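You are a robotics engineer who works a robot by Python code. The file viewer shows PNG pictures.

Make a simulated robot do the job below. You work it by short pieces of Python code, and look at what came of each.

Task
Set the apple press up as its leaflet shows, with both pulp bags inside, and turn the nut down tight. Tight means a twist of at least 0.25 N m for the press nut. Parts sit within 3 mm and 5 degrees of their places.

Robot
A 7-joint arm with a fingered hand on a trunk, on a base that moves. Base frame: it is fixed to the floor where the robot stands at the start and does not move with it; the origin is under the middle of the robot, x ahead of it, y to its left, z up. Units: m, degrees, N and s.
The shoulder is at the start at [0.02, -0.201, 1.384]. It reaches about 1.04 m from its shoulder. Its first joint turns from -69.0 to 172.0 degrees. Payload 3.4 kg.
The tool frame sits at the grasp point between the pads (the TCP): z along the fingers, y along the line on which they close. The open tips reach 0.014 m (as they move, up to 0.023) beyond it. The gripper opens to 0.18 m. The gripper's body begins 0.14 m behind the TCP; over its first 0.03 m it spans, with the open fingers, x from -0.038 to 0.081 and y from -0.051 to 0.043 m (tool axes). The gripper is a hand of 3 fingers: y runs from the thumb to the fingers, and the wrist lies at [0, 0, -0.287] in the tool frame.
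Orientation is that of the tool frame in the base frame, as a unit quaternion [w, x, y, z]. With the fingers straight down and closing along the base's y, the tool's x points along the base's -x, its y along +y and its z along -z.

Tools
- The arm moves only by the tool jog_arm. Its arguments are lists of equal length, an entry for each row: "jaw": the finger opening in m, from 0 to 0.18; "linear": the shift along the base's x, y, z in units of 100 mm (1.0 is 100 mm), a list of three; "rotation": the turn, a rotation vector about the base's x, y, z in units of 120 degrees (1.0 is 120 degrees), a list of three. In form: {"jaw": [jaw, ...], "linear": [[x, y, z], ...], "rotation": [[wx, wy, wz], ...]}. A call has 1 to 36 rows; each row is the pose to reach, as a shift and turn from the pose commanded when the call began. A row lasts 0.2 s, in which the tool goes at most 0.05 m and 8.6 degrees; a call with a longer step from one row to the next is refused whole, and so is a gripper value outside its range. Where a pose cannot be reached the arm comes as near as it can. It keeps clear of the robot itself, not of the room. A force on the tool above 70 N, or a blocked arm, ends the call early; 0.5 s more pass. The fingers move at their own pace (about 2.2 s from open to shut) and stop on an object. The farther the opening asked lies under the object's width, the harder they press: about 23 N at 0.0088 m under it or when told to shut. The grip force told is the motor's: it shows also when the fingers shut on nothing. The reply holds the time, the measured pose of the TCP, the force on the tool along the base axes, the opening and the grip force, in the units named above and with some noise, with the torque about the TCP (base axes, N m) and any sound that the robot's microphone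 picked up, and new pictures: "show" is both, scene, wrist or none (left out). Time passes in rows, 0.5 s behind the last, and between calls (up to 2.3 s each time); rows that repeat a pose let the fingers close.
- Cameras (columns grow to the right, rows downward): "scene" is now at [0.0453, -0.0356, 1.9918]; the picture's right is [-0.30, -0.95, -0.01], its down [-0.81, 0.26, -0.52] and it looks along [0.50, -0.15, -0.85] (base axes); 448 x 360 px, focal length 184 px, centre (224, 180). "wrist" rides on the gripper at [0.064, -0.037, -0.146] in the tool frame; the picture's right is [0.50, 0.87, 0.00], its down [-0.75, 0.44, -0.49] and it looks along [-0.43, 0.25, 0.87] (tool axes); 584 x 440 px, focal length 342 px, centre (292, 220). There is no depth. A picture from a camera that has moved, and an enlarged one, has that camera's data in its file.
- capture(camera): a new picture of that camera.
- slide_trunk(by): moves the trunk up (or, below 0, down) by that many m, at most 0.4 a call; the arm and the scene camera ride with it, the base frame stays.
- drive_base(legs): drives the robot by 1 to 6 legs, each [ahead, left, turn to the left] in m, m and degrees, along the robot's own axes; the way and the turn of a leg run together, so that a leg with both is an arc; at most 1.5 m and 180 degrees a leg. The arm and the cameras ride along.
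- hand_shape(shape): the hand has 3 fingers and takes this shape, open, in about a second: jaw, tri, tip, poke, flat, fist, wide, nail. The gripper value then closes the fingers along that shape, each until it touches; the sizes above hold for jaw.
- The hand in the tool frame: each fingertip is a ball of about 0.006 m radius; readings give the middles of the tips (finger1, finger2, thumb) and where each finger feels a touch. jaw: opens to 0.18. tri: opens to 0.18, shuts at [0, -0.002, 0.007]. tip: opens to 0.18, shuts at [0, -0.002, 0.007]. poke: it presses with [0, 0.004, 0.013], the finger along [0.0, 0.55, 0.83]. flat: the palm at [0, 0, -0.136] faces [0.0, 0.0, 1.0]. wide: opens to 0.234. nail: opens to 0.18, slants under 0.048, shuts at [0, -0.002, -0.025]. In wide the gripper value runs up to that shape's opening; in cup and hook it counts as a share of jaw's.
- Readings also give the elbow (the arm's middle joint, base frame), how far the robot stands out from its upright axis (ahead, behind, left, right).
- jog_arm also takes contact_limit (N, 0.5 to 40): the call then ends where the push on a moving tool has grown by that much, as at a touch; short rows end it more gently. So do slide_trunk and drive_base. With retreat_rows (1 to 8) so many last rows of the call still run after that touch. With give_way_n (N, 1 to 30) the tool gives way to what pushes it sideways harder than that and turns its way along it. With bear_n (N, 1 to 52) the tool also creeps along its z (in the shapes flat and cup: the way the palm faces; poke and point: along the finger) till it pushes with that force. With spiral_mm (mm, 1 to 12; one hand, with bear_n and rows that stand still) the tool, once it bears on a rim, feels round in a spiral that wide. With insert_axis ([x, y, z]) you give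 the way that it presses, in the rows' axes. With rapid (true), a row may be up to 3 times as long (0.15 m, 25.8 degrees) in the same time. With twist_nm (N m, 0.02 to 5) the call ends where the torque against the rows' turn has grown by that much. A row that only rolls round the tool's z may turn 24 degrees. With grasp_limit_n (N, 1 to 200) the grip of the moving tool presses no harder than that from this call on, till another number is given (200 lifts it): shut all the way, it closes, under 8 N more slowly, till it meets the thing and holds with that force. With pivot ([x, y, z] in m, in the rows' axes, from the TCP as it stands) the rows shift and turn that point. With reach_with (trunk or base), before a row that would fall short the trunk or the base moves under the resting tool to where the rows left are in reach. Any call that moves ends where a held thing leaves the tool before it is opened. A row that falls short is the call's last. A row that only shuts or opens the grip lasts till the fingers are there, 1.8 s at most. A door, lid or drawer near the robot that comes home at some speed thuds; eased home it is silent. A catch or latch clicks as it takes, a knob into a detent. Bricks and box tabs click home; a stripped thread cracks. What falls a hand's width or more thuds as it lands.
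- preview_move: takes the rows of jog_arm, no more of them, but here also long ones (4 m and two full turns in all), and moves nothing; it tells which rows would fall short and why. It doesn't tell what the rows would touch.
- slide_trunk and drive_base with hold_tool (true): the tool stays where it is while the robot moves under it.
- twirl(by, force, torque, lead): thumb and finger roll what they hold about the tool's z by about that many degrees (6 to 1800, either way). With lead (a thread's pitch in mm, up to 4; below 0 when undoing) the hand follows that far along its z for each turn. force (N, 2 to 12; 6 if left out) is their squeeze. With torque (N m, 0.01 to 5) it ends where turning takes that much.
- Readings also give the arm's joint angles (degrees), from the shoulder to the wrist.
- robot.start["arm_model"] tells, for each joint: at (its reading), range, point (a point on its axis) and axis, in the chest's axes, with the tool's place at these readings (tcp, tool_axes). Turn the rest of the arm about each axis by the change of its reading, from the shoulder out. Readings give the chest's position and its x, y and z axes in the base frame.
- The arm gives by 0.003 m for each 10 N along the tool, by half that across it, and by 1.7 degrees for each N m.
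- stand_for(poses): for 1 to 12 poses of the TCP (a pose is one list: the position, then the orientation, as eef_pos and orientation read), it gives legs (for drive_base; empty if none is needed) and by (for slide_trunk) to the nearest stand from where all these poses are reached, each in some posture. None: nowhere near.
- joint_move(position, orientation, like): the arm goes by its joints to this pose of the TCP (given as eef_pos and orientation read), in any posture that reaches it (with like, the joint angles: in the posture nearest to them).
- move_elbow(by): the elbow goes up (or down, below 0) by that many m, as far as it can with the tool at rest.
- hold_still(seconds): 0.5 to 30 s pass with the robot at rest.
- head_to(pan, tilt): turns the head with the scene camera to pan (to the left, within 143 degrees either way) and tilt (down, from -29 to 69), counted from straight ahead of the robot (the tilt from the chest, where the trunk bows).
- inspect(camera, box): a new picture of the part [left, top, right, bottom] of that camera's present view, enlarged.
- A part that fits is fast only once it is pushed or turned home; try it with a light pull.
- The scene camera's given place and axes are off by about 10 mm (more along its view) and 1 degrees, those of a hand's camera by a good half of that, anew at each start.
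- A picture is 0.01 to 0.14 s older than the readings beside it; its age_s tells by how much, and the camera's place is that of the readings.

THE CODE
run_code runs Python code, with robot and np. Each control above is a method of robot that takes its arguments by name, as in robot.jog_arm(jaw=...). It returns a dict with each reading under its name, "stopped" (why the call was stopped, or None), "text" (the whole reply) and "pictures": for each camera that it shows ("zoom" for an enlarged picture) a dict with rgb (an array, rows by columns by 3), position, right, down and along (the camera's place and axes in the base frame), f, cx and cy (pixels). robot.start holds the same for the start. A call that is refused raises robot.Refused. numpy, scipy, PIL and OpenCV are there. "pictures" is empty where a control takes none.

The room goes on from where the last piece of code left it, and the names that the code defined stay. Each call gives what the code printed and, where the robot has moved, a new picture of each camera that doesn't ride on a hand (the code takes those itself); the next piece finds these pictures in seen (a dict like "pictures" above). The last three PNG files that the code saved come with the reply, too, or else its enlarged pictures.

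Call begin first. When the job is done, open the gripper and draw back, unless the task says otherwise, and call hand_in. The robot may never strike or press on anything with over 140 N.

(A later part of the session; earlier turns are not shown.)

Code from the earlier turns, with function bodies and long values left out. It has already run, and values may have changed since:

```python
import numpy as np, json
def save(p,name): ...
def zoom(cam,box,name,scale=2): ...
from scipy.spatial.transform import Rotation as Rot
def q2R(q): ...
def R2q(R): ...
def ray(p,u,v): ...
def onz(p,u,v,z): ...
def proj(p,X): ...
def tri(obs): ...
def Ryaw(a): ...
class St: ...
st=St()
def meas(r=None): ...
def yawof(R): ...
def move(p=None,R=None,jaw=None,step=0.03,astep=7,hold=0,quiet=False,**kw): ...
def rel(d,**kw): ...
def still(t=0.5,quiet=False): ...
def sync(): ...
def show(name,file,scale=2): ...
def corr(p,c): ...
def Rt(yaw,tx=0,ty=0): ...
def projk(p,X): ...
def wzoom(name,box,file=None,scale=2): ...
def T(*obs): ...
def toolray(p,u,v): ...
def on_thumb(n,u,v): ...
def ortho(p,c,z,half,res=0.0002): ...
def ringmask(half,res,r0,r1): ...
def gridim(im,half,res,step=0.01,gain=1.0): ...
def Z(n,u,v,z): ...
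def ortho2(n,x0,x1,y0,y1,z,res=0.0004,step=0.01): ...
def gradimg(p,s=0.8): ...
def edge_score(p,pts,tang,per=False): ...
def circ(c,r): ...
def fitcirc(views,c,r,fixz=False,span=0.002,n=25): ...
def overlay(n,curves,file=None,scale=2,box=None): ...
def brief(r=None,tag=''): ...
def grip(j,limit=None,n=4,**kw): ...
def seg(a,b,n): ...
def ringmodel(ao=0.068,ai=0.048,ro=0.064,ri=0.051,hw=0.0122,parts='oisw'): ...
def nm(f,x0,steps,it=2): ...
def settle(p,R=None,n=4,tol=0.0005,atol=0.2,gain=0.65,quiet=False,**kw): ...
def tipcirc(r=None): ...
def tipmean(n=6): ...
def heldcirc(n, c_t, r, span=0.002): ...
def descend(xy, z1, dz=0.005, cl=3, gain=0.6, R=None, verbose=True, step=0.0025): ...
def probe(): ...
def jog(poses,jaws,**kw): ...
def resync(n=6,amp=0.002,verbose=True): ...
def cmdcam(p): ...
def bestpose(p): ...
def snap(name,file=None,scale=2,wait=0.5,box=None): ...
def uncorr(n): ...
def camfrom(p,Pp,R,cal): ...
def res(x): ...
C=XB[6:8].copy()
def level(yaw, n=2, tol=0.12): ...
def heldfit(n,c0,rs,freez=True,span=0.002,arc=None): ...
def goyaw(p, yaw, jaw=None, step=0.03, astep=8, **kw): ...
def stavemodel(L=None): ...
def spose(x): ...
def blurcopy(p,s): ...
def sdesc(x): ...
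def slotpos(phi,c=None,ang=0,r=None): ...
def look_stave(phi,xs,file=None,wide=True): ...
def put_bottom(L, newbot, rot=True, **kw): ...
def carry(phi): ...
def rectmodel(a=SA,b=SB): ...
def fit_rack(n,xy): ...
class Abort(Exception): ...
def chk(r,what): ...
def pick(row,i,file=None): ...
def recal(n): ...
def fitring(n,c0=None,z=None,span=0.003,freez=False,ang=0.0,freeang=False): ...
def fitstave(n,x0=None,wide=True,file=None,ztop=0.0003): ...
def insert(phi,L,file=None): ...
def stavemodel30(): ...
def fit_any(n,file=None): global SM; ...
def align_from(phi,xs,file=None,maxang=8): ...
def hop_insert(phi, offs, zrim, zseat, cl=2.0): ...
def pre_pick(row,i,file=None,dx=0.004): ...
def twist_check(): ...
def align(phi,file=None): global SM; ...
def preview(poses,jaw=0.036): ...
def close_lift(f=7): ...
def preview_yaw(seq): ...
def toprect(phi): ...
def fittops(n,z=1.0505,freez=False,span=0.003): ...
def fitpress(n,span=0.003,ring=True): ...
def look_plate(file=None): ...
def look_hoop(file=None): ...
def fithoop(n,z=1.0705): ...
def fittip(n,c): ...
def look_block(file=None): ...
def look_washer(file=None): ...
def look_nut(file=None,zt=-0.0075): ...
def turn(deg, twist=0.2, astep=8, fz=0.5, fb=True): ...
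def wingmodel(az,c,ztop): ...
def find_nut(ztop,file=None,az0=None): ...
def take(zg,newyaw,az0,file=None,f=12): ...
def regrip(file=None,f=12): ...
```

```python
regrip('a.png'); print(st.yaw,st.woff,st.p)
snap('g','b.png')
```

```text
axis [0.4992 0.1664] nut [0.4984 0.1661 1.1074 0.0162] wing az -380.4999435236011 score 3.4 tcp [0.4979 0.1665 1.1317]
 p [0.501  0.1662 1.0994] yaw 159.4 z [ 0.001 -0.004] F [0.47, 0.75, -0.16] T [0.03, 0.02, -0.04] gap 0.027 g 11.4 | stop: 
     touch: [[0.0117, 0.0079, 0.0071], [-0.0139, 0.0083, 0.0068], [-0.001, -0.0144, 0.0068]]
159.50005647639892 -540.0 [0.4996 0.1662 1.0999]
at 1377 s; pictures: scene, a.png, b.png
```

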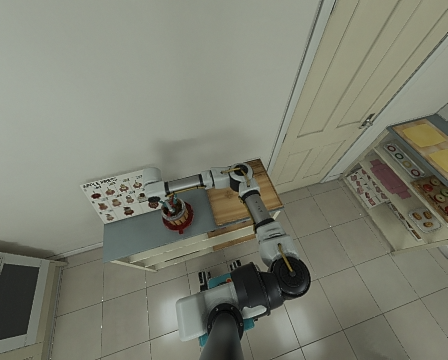

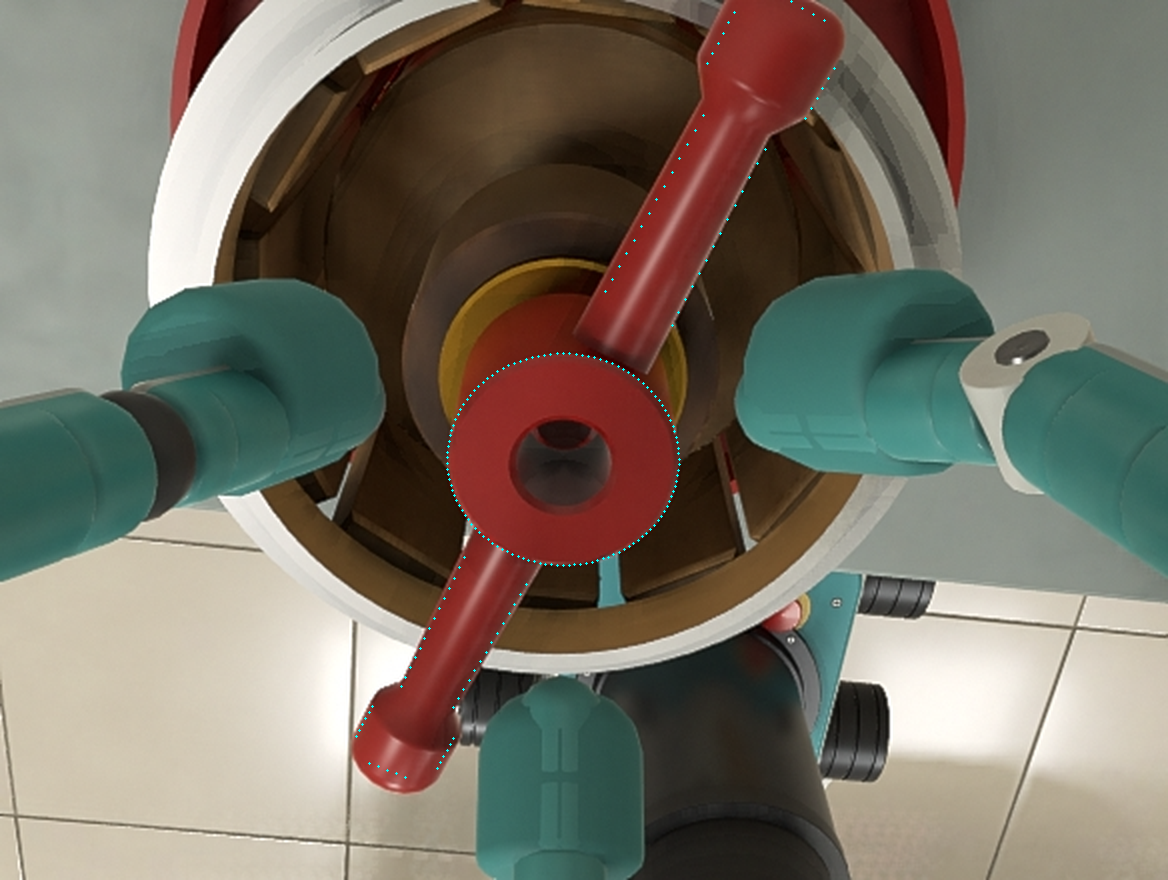

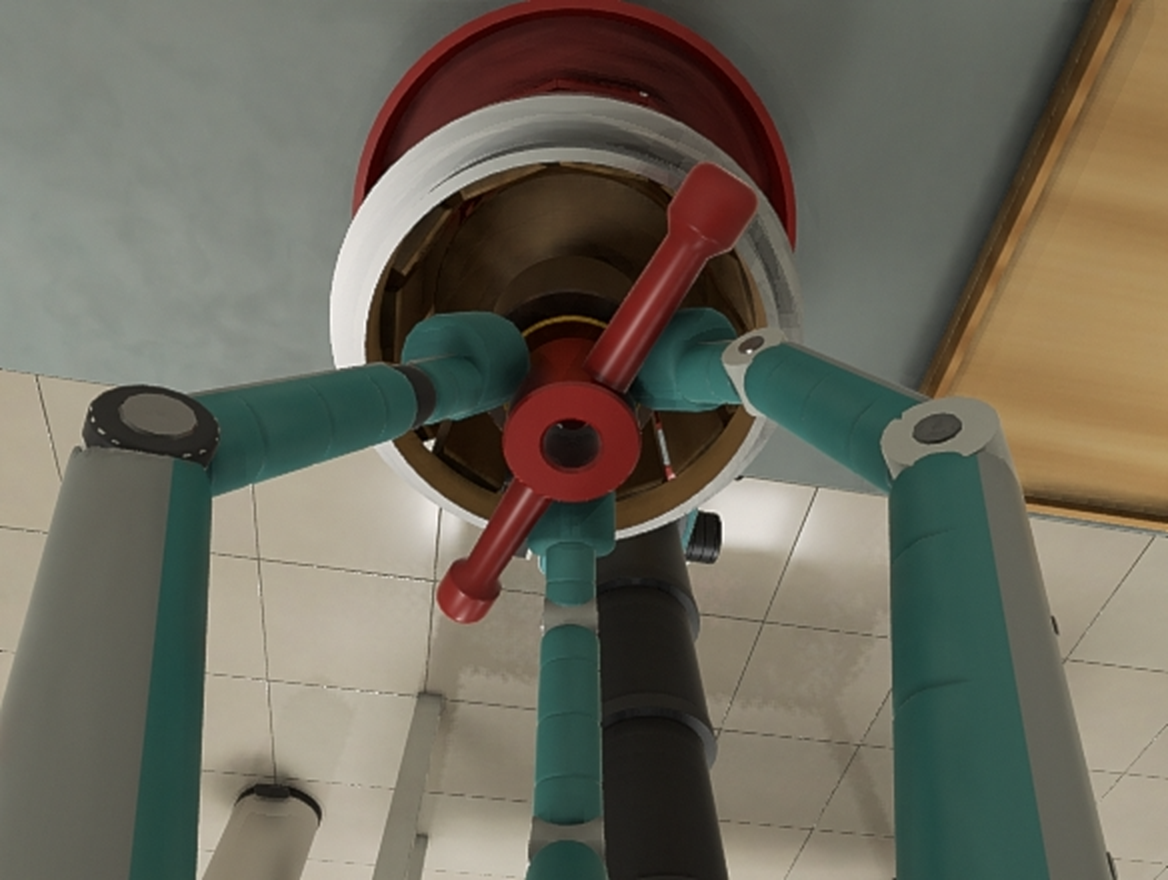

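```python
for i in range(6):
    s=turn(-50,twist=0.15,astep=5)
    if s: print('stop',s); break
snap('g','b.png')
```

```text
yaw 109.6 z 1.0986 cmdz 1.0992 F [0.83, -1.89, -0.14] T [-0.01, 0.03, 0.04] gap 0.0271 g 12.0 []
yaw 59.5 z 1.0988 cmdz 1.0985 F [-0.07, -3.76, 0.06] T [0.0, -0.01, 0.05] gap 0.0273 g 12.0 []
yaw 9.5 z 1.0972 cmdz 1.0979 F [-2.98, -1.27, 0.29] T [0.0, -0.02, 0.06] gap 0.0271 g 12.2 []
yaw -40.3 z 1.0964 cmdz 1.0973 F [-2.83, 0.0, 0.18] T [-0.01, 0.02, 0.05] gap 0.027 g 11.6 []
yaw -90.4 z 1.0966 cmdz 1.0967 F [-0.51, 2.81, -0.06] T [-0.02, -0.02, 0.03] gap 0.0272 g 12.5 []
yaw -140.5 z 1.0958 cmdz 1.0960 F [3.17, 3.49, 0.2] T [-0.01, 0.01, 0.09] gap 0.0272 g 11.8 []
at 1396 s; pictures: scene, b.png
```

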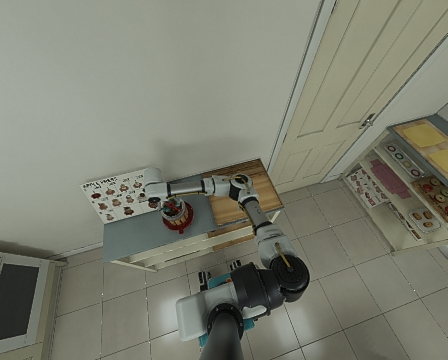

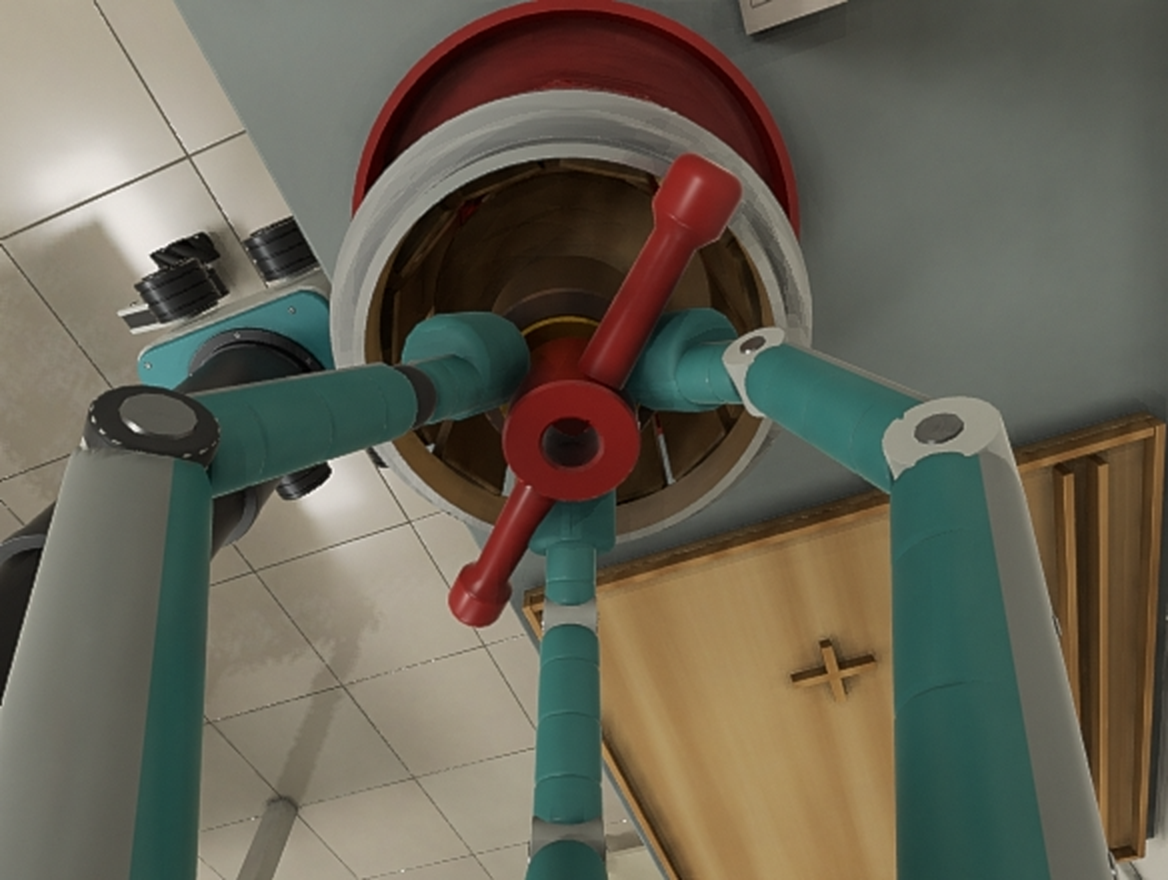

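```python
regrip('a.png'); print(st.yaw,st.woff,st.p)
print(fitring('q',freeang=True))
snap('g','b.png')
```

```text
axis [0.4995 0.1663] nut [0.4985 0.1661 1.1035 0.0162] wing az -676.4845482865048 score 3.0 tcp [0.4981 0.1656 1.1266]
 p [0.4996 0.1663 1.0946] yaw 163.1 z [-0.001 -0.004] F [0.39, -0.76, -0.19] T [0.0, -0.02, 0.02] gap 0.0283 g 8.1 | stop: 
     touch: [[0.0125, 0.0086, 0.0077], [-0.014, 0.0077, 0.0072], [0.0005, -0.0156, 0.0062]]
163.5154517134951 -840.0 [0.4996 0.1668 1.096 ]
(array([0.4988, 0.1663, 0.0018]), np.float64(1.1567789281768295))
at 1417 s; pictures: scene, a.png, b.png
```

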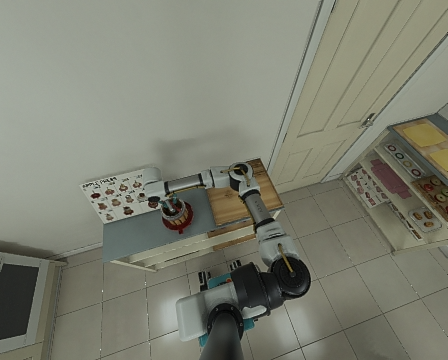

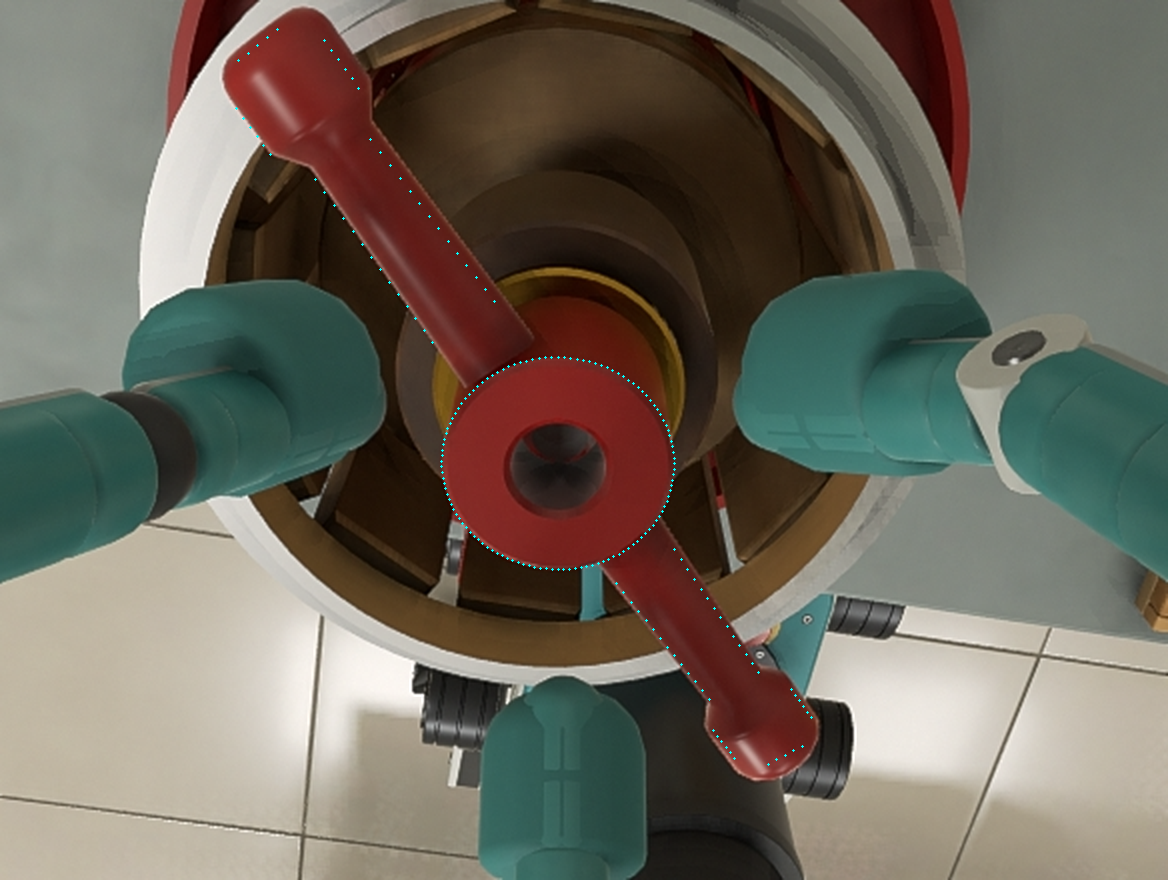

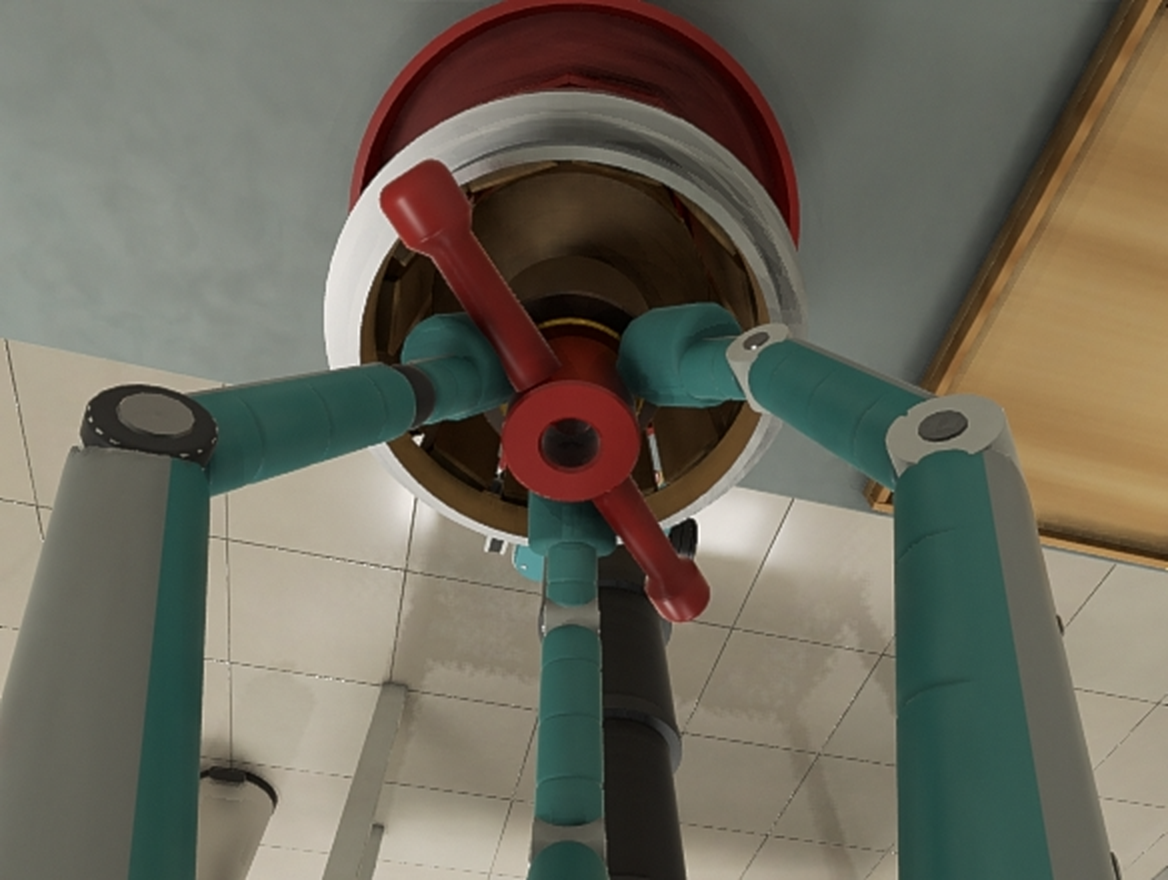

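```python
still()
for i in range(10):
    s=turn(-30,twist=0.15,astep=3)
    if s or st.r['torque'][2]>0.2: print('stop',s); break
snap('g','b.png')
```

```text
p [0.4996 0.1662 1.0946] yaw 163.1 z [-0.001 -0.004] F [0.61, -0.12, 0.12] T [-0.01, -0.02, 0.02] gap 0.0283 g 8.4 | stop: 
     touch: [[0.0132, 0.008, 0.0073], [-0.0144, 0.007, 0.0067], [0.0006, -0.0153, 0.0061]]
yaw 133.2 z 1.0948 cmdz 1.0956 F [1.12, -1.82, -0.18] T [-0.03, 0.0, 0.03] gap 0.0277 g 10.8 []
yaw 103.2 z 1.0936 cmdz 1.0951 F [-0.13, -1.97, -0.18] T [-0.03, 0.02, 0.0] gap 0.0286 g 10.7 []
yaw 73.6 z 1.0932 cmdz 1.0947 F [-2.12, -0.67, 0.08] T [-0.01, 0.05, -0.01] gap 0.0289 g 12.3 []
yaw 43.4 z 1.0949 cmdz 1.0943 F [-1.78, 1.96, -0.14] T [-0.01, 0.06, 0.06] gap 0.0283 g 12.1 []
yaw 13.3 z 1.0947 cmdz 1.0938 F [-0.85, 2.04, 0.15] T [0.01, -0.01, 0.04] gap 0.0278 g 11.9 []
yaw -16.6 z 1.0920 cmdz 1.0934 F [-0.18, 2.37, -0.18] T [0.02, 0.01, -0.01] gap 0.0288 g 11.8 []
yaw -46.7 z 1.0926 cmdz 1.0929 F [1.58, -0.85, 0.19] T [0.03, -0.01, 0.07] gap 0.0288 g 11.6 []
yaw -76.6 z 1.0919 cmdz 1.0925 F [2.32, 1.79, -0.07] T [0.08, -0.06, 0.02] gap 0.0288 g 12.1 []
yaw -106.6 z 1.0915 cmdz 1.0921 F [1.87, -2.27, 0.17] T [0.0, -0.06, 0.09] gap 0.0287 g 12.2 []
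    stopped in row 7: the torque grew by the amount asked; the commanded pose is now the measured one [0.07, -0.07, 0.22]
yaw -121.9 z 1.0917 cmdz 1.0917 F [1.52, -2.1, 0.09] T [0.05, -0.09, 0.25] gap 0.028 g 12.1 []
stop stopped in row 7: the torque grew by the amount asked; the commanded pose is now the measured one
at 1448 s; pictures: scene, b.png
```

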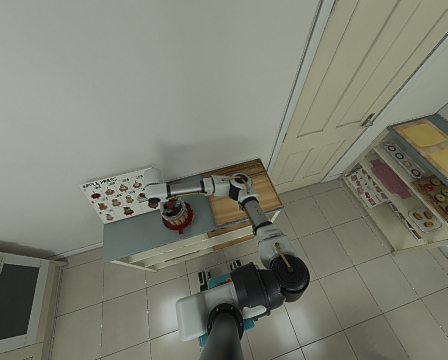

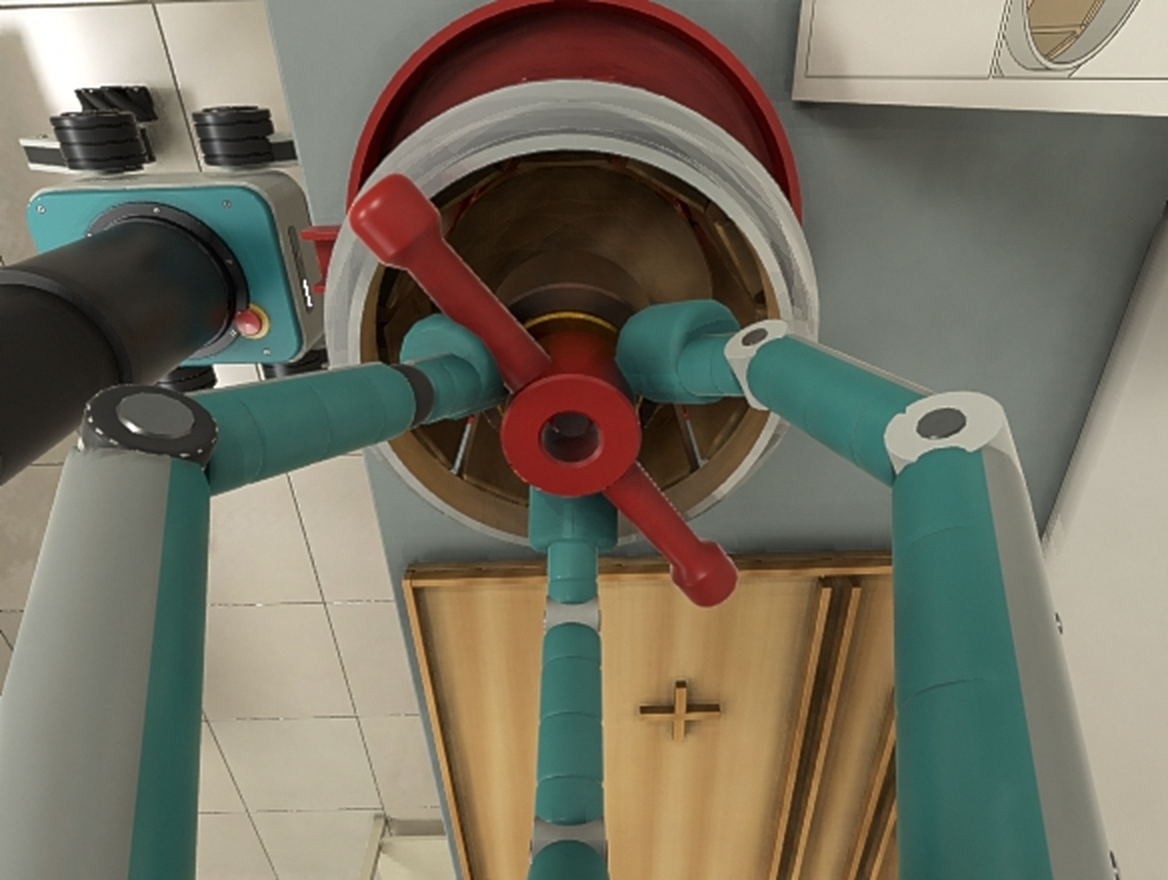

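```python
def tq(n=6):
    T=[];F=[]
    for i in range(n):
        r=still(0.5,True); T.append(r['torque']); F.append(r['mean force'])
    print('T',np.mean(T,0).round(3),'sd',np.std(T,0).round(3),'F',np.mean(F,0).round(2),'yaw %.1f'%yawof(meas()[1]),'g',r['grasp_force'],'gap',r['finger_gap'])
    return np.mean(T,0)
tq()
print(st.r['text'])
snap('t0','b.png')
print(fitring('t0',freeang=True))
zoom('scene',[140,175,215,245],'c.png')
```

```text
T [ 0.023 -0.052  0.258] sd [0.019 0.011 0.013] F [ 1.79 -1.88  0.1 ] yaw -121.9 g 12.3 gap 0.0283
clock: 1451.0
eef_pos: [0.4992, 0.1663, 1.0917]
orientation: [0.0, 0.874, 0.485, 0.003]
contact_force: [2.2, -1.7, 0.5]
mean force: [1.94, -2.15, 0.15]
torque: [0.0, -0.05, 0.25]
finger_gap: 0.0283
grasp_force: 12.3
shape: jaw
fingertips: [[0.018, 0.0088, 0.0072], [-0.0154, 0.0087, 0.0062], [-0.0005, -0.0195, 0.0068]]
touch: [[0.0149, 0.007, 0.0065], [-0.0136, 0.0056, 0.0064], [0.0011, -0.0178, 0.0034]]
joint angles: [74.0, 2.8, -80.1, 92.5, 73.8, -99.3, 118.7]
elbow: [0.3782, -0.1775, 1.3319]
trunk travel left (down, up): [-0.538, 0.004]
robot x, y, heading: [-0.0119, 0.0124, -0.0]
stands out: [0.579, 0.269, 0.255, 0.27]
chest position: [-0.0097, 0.0071, 1.4305]
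chest axes: [[1.0, -0.002, -0.003], [0.002, 1.0, 0.0021], [0.003, -0.0021, 1.0]]
head pan, tilt: [-17.5, 58.5]
(array([0.499 , 0.1665, 0.0039]), np.float64(2.4200630397652665))
at 1452 s; pictures: scene, b.png, c.png
```

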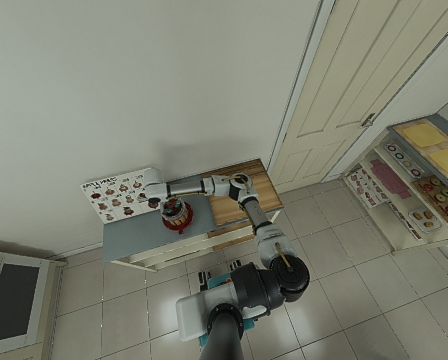

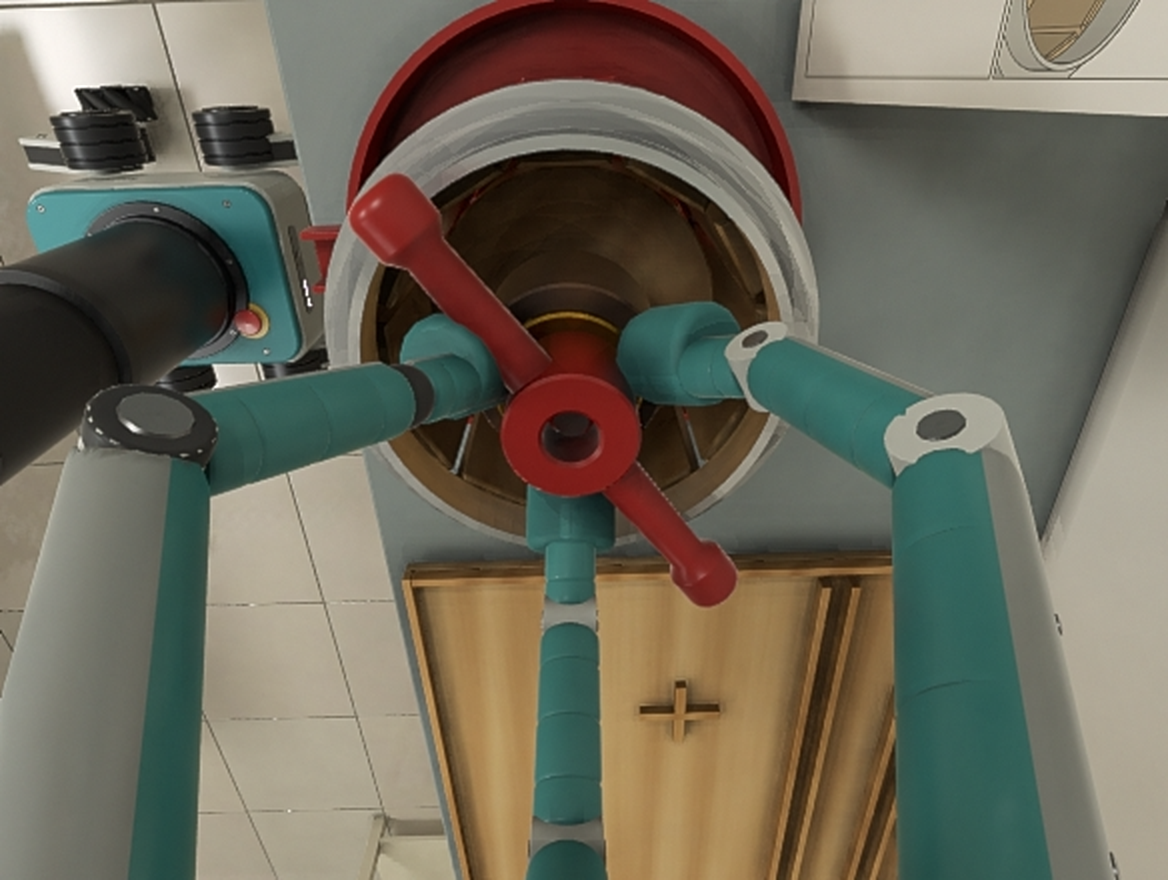

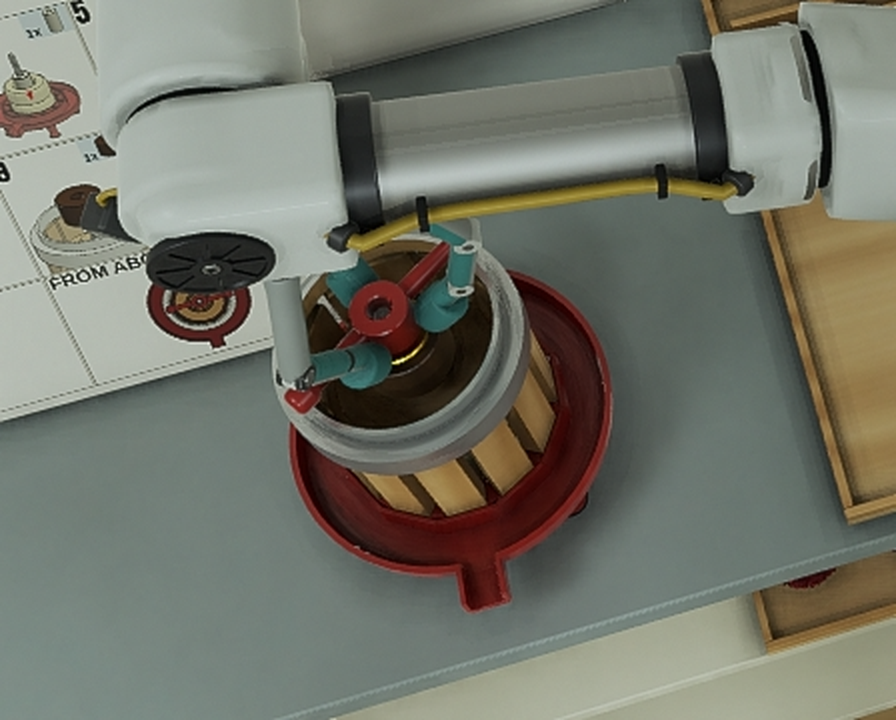

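```python
r=jog([(st.p,st.R)]*3,[0.0]*3,grasp_limit_n=20); T=tq(3)
for i in range(4):
    if T[2]>0.37: break
    s=turn(-2,twist=0.15,astep=1,fb=False); T=tq(3)
snap('t1','b.png'); print(fitring('t1',freeang=True))
zoom('scene',[140,175,215,245],'c.png')
```

```text
T [ 0.    -0.073  0.263] sd [0.016 0.009 0.009] F [ 1.37 -1.91  0.08] yaw -121.9 g 19.5 gap 0.0285
yaw -123.5 z 1.0913 cmdz 1.0917 F [1.26, -2.17, -0.21] T [-0.04, -0.08, 0.3] gap 0.029 g 20.0 []
T [ 0.   -0.09  0.29] sd [0.008 0.022 0.016] F [ 1.53 -1.91 -0.14] yaw -123.5 g 20.2 gap 0.0291
yaw -125.6 z 1.0913 cmdz 1.0917 F [0.63, -3.52, -0.22] T [0.05, -0.09, 0.3] gap 0.0292 g 19.9 []
T [ 0.033 -0.093  0.347] sd [0.033 0.021 0.019] F [ 1.42 -2.81  0.19] yaw -125.6 g 20.2 gap 0.0292
yaw -127.5 z 1.0913 cmdz 1.0916 F [1.8, -2.46, -0.21] T [0.01, -0.09, 0.37] gap 0.0292 g 20.5 []
T [ 0.013 -0.093  0.37 ] sd [0.017 0.009 0.022] F [ 1.57 -2.85  0.01] yaw -127.5 g 19.7 gap 0.0287
(array([0.4993, 0.1673, 0.0003]), np.float64(2.465245434151328))
at 1464 s; pictures: scene, b.png, c.png
```

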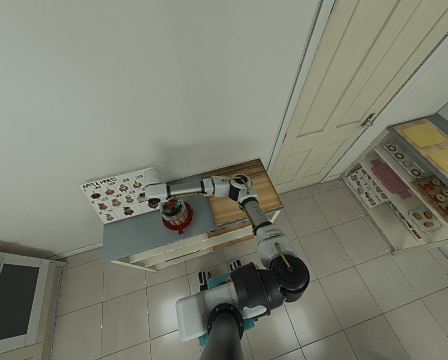

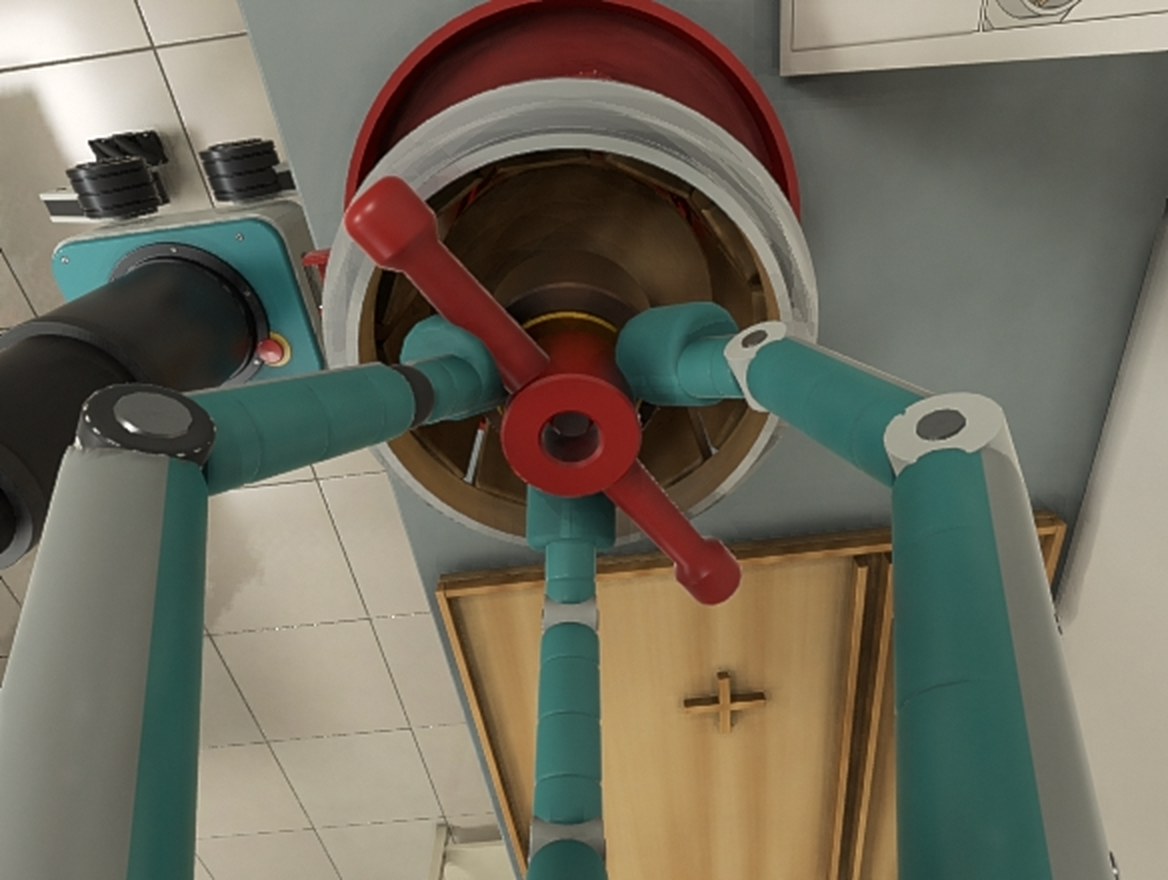

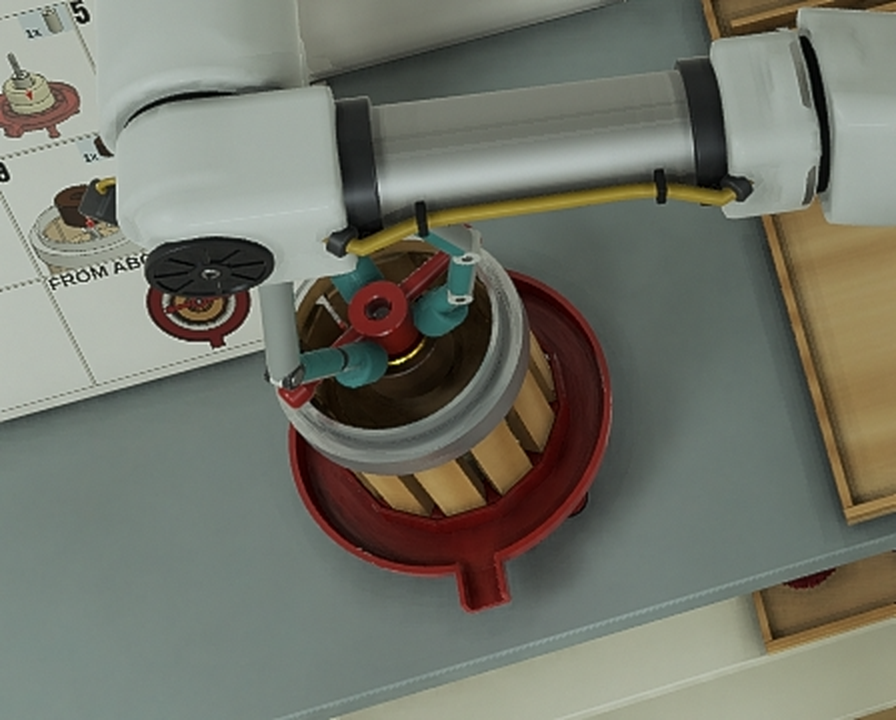

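```python
s=turn(-2.5,twist=0.15,astep=1,fb=True,fz=0.0); T=tq(5)
snap('t2','b.png'); print(fitring('t2',freeang=True))
zoom('scene',[140,175,215,245],'c.png')
```

```text
yaw -130.1 z 1.0918 cmdz 1.0916 F [0.17, -2.78, 0.4] T [-0.02, -0.11, 0.45] gap 0.0291 g 19.4 []
T [ 0.008 -0.106  0.42 ] sd [0.015 0.021 0.017] F [ 0.26 -2.89  0.07] yaw -130.1 g 19.4 gap 0.0294
(array([0.4987, 0.166 , 0.0045]), np.float64(2.4783653587231584))
at 1469 s; pictures: scene, b.png, c.png
```

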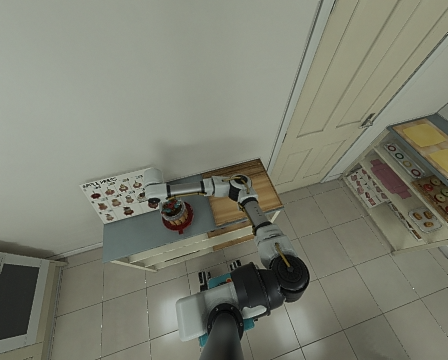

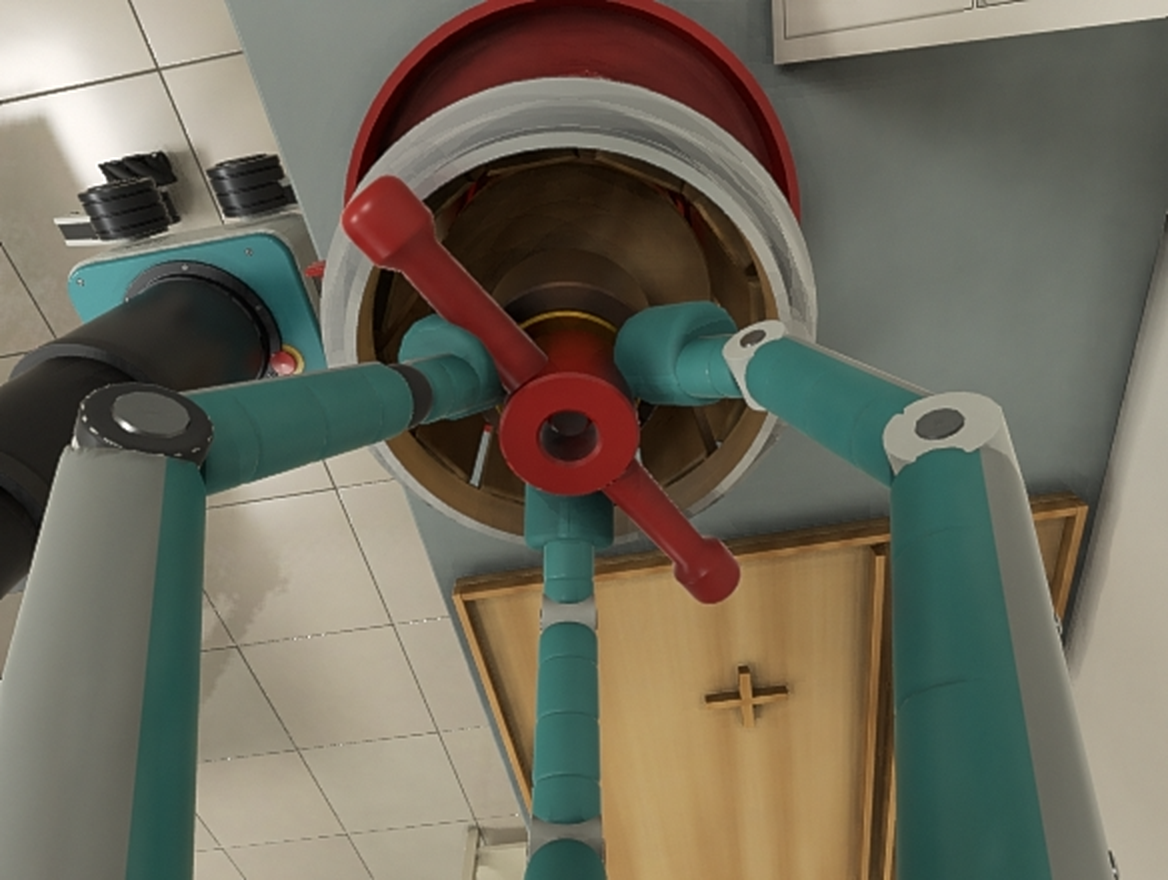

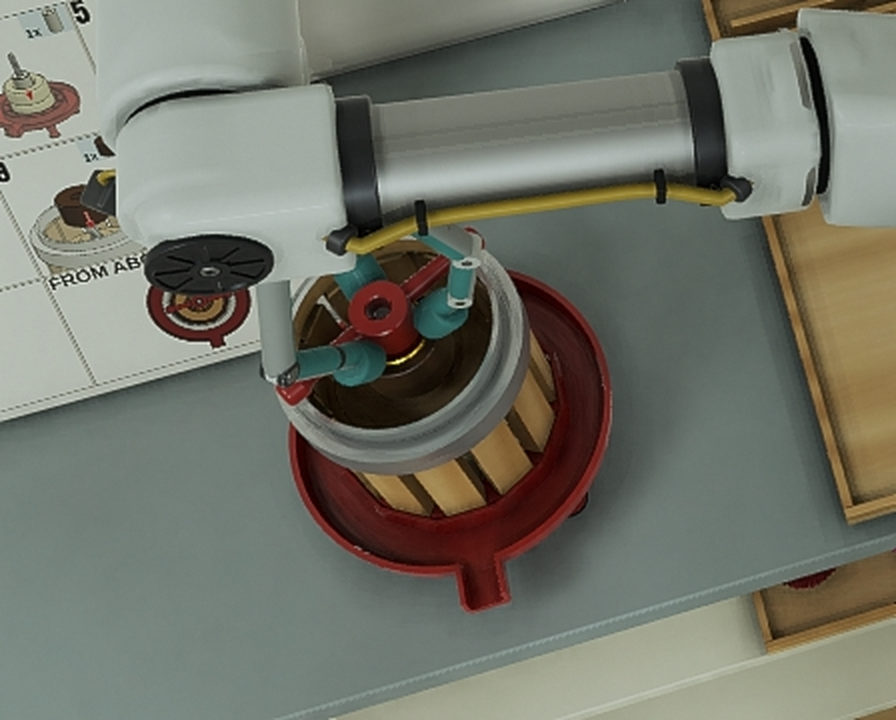

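```python
az_exp=st.yaw+st.woff
move(jaw=0.052,hold=3,quiet=True); tq(3)
snap('r0','a.png')
zg=st.p[2]
move(None,Rot.from_euler('z',5,degrees=True)*st.R,astep=2.5,quiet=True); st.yaw+=5
chk(move(np.r_[st.p[:2],zg+0.036],step=0.004,contact_limit=2.5,quiet=True),'lift')
still()
print(az_exp,find_nut(1.0998,'b.png',az_exp+8))
```

```text
T [ 0.02 -0.01  0.02] sd [0.008 0.014 0.014] F [-0.01  0.24 -0.12] yaw -130.8 g 0.1 gap 0.052
 p [0.4998 0.1658 1.1286] yaw -126.0 z [0.004 0.002] F [0.28, -0.12, -0.18] T [0.01, 0.01, -0.01] gap 0.052 g 0.1 | stop: 
axis [0.499  0.1668] nut [0.4985 0.1656 1.0998 0.0163] wing az -960.097035250412 score 3.1 tcp [0.4993 0.1655 1.1282]
-970.097035250412 (np.float64(-960.097035250412), array([0.4988, 0.1662]), array([0.4993, 0.1655, 1.1282]))
at 1477 s; pictures: scene, a.png, b.png
```

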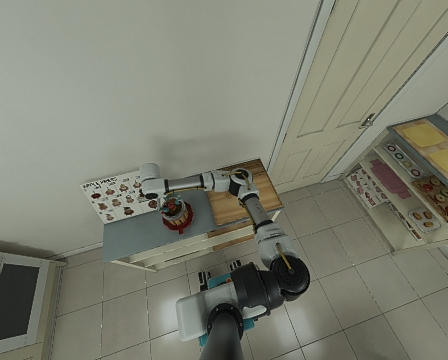

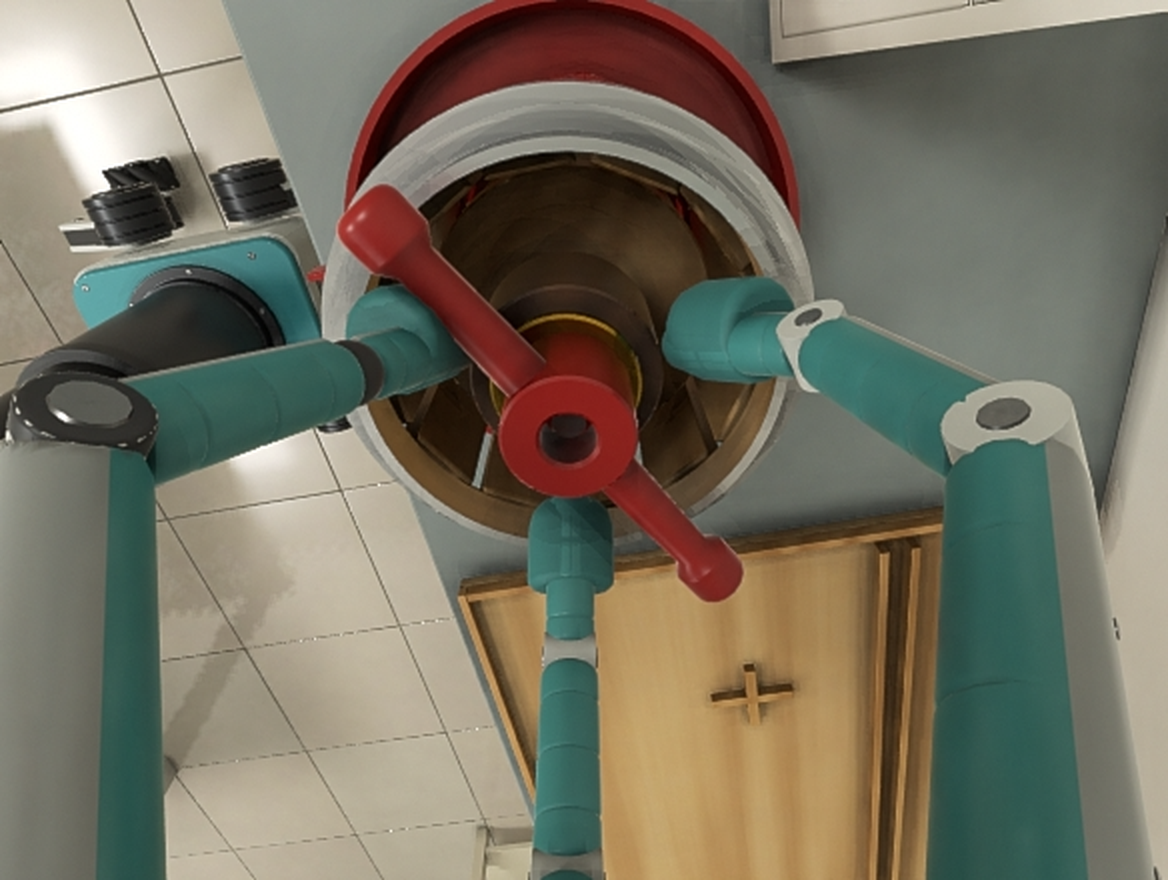

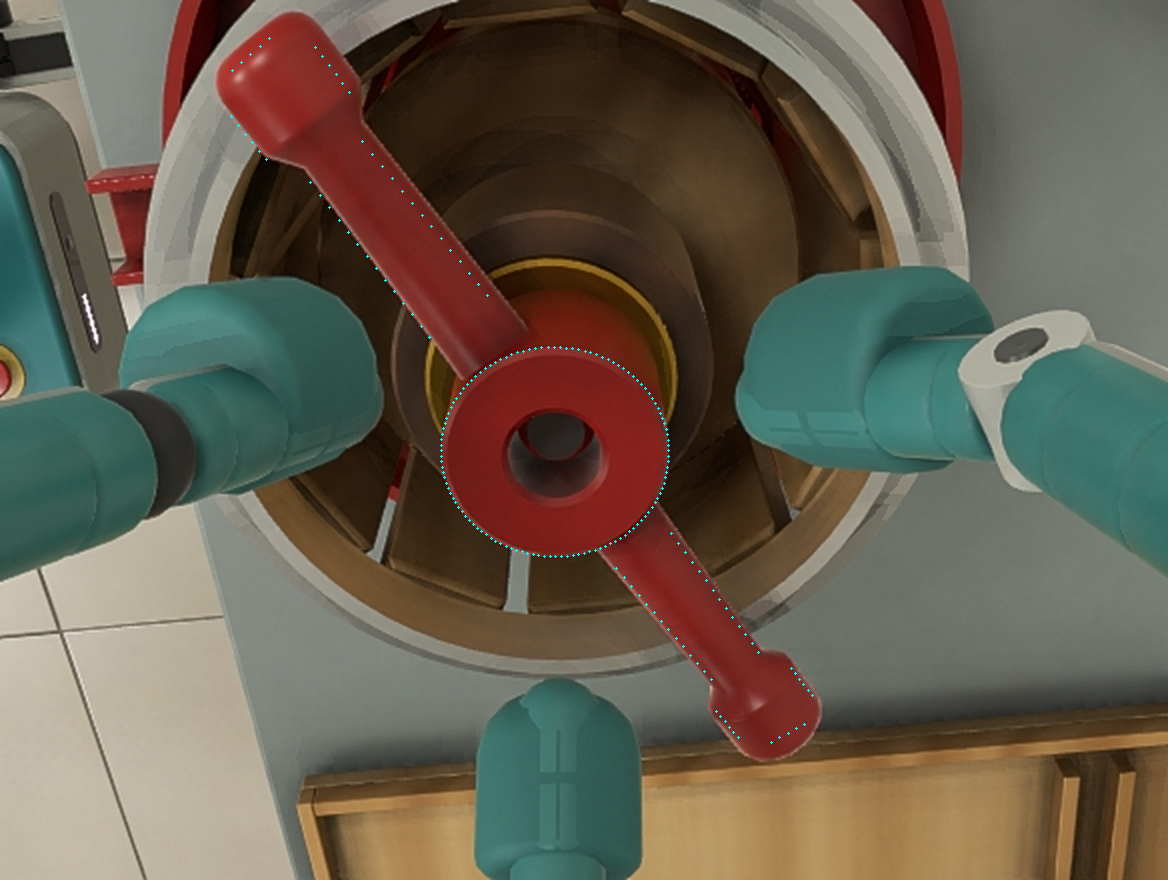

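```python
chk(move(np.r_[st.p[:2],1.19],step=0.015,contact_limit=3,quiet=True),'up')
move(jaw=0.12,hold=3,quiet=True)
chk(goyaw([0.485,0.15,1.19],-30),'turn'); still()
snap('f0','a.png')
print(fitring('f0',freeang=True),fithoop('f0'))
chk(goyaw([0.45,-0.06,1.19],-30),'side'); still()
snap('f1','b.png')
zoom('scene',[140,175,215,245],'c.png')
```

```text
p [0.4848 0.1492 1.1892] yaw -30.3 z [-0.001 -0.004] F [0.33, 0.15, -0.22] T [-0.01, -0.01, -0.01] gap 0.1217 g 0.0 | stop: 
(array([0.4983, 0.1669, 0.0061]), np.float64(3.4469038857794474)) (array([0.4979, 0.1684]), np.float64(19.519122784614204))
 p [ 0.4492 -0.0602  1.1901] yaw -30.3 z [-0.001 -0.002] F [0.12, -0.1, -0.29] T [-0.01, -0.03, -0.01] gap 0.1217 g 0.0 | stop: 
at 1489 s; pictures: scene, a.png, b.png, c.png
```

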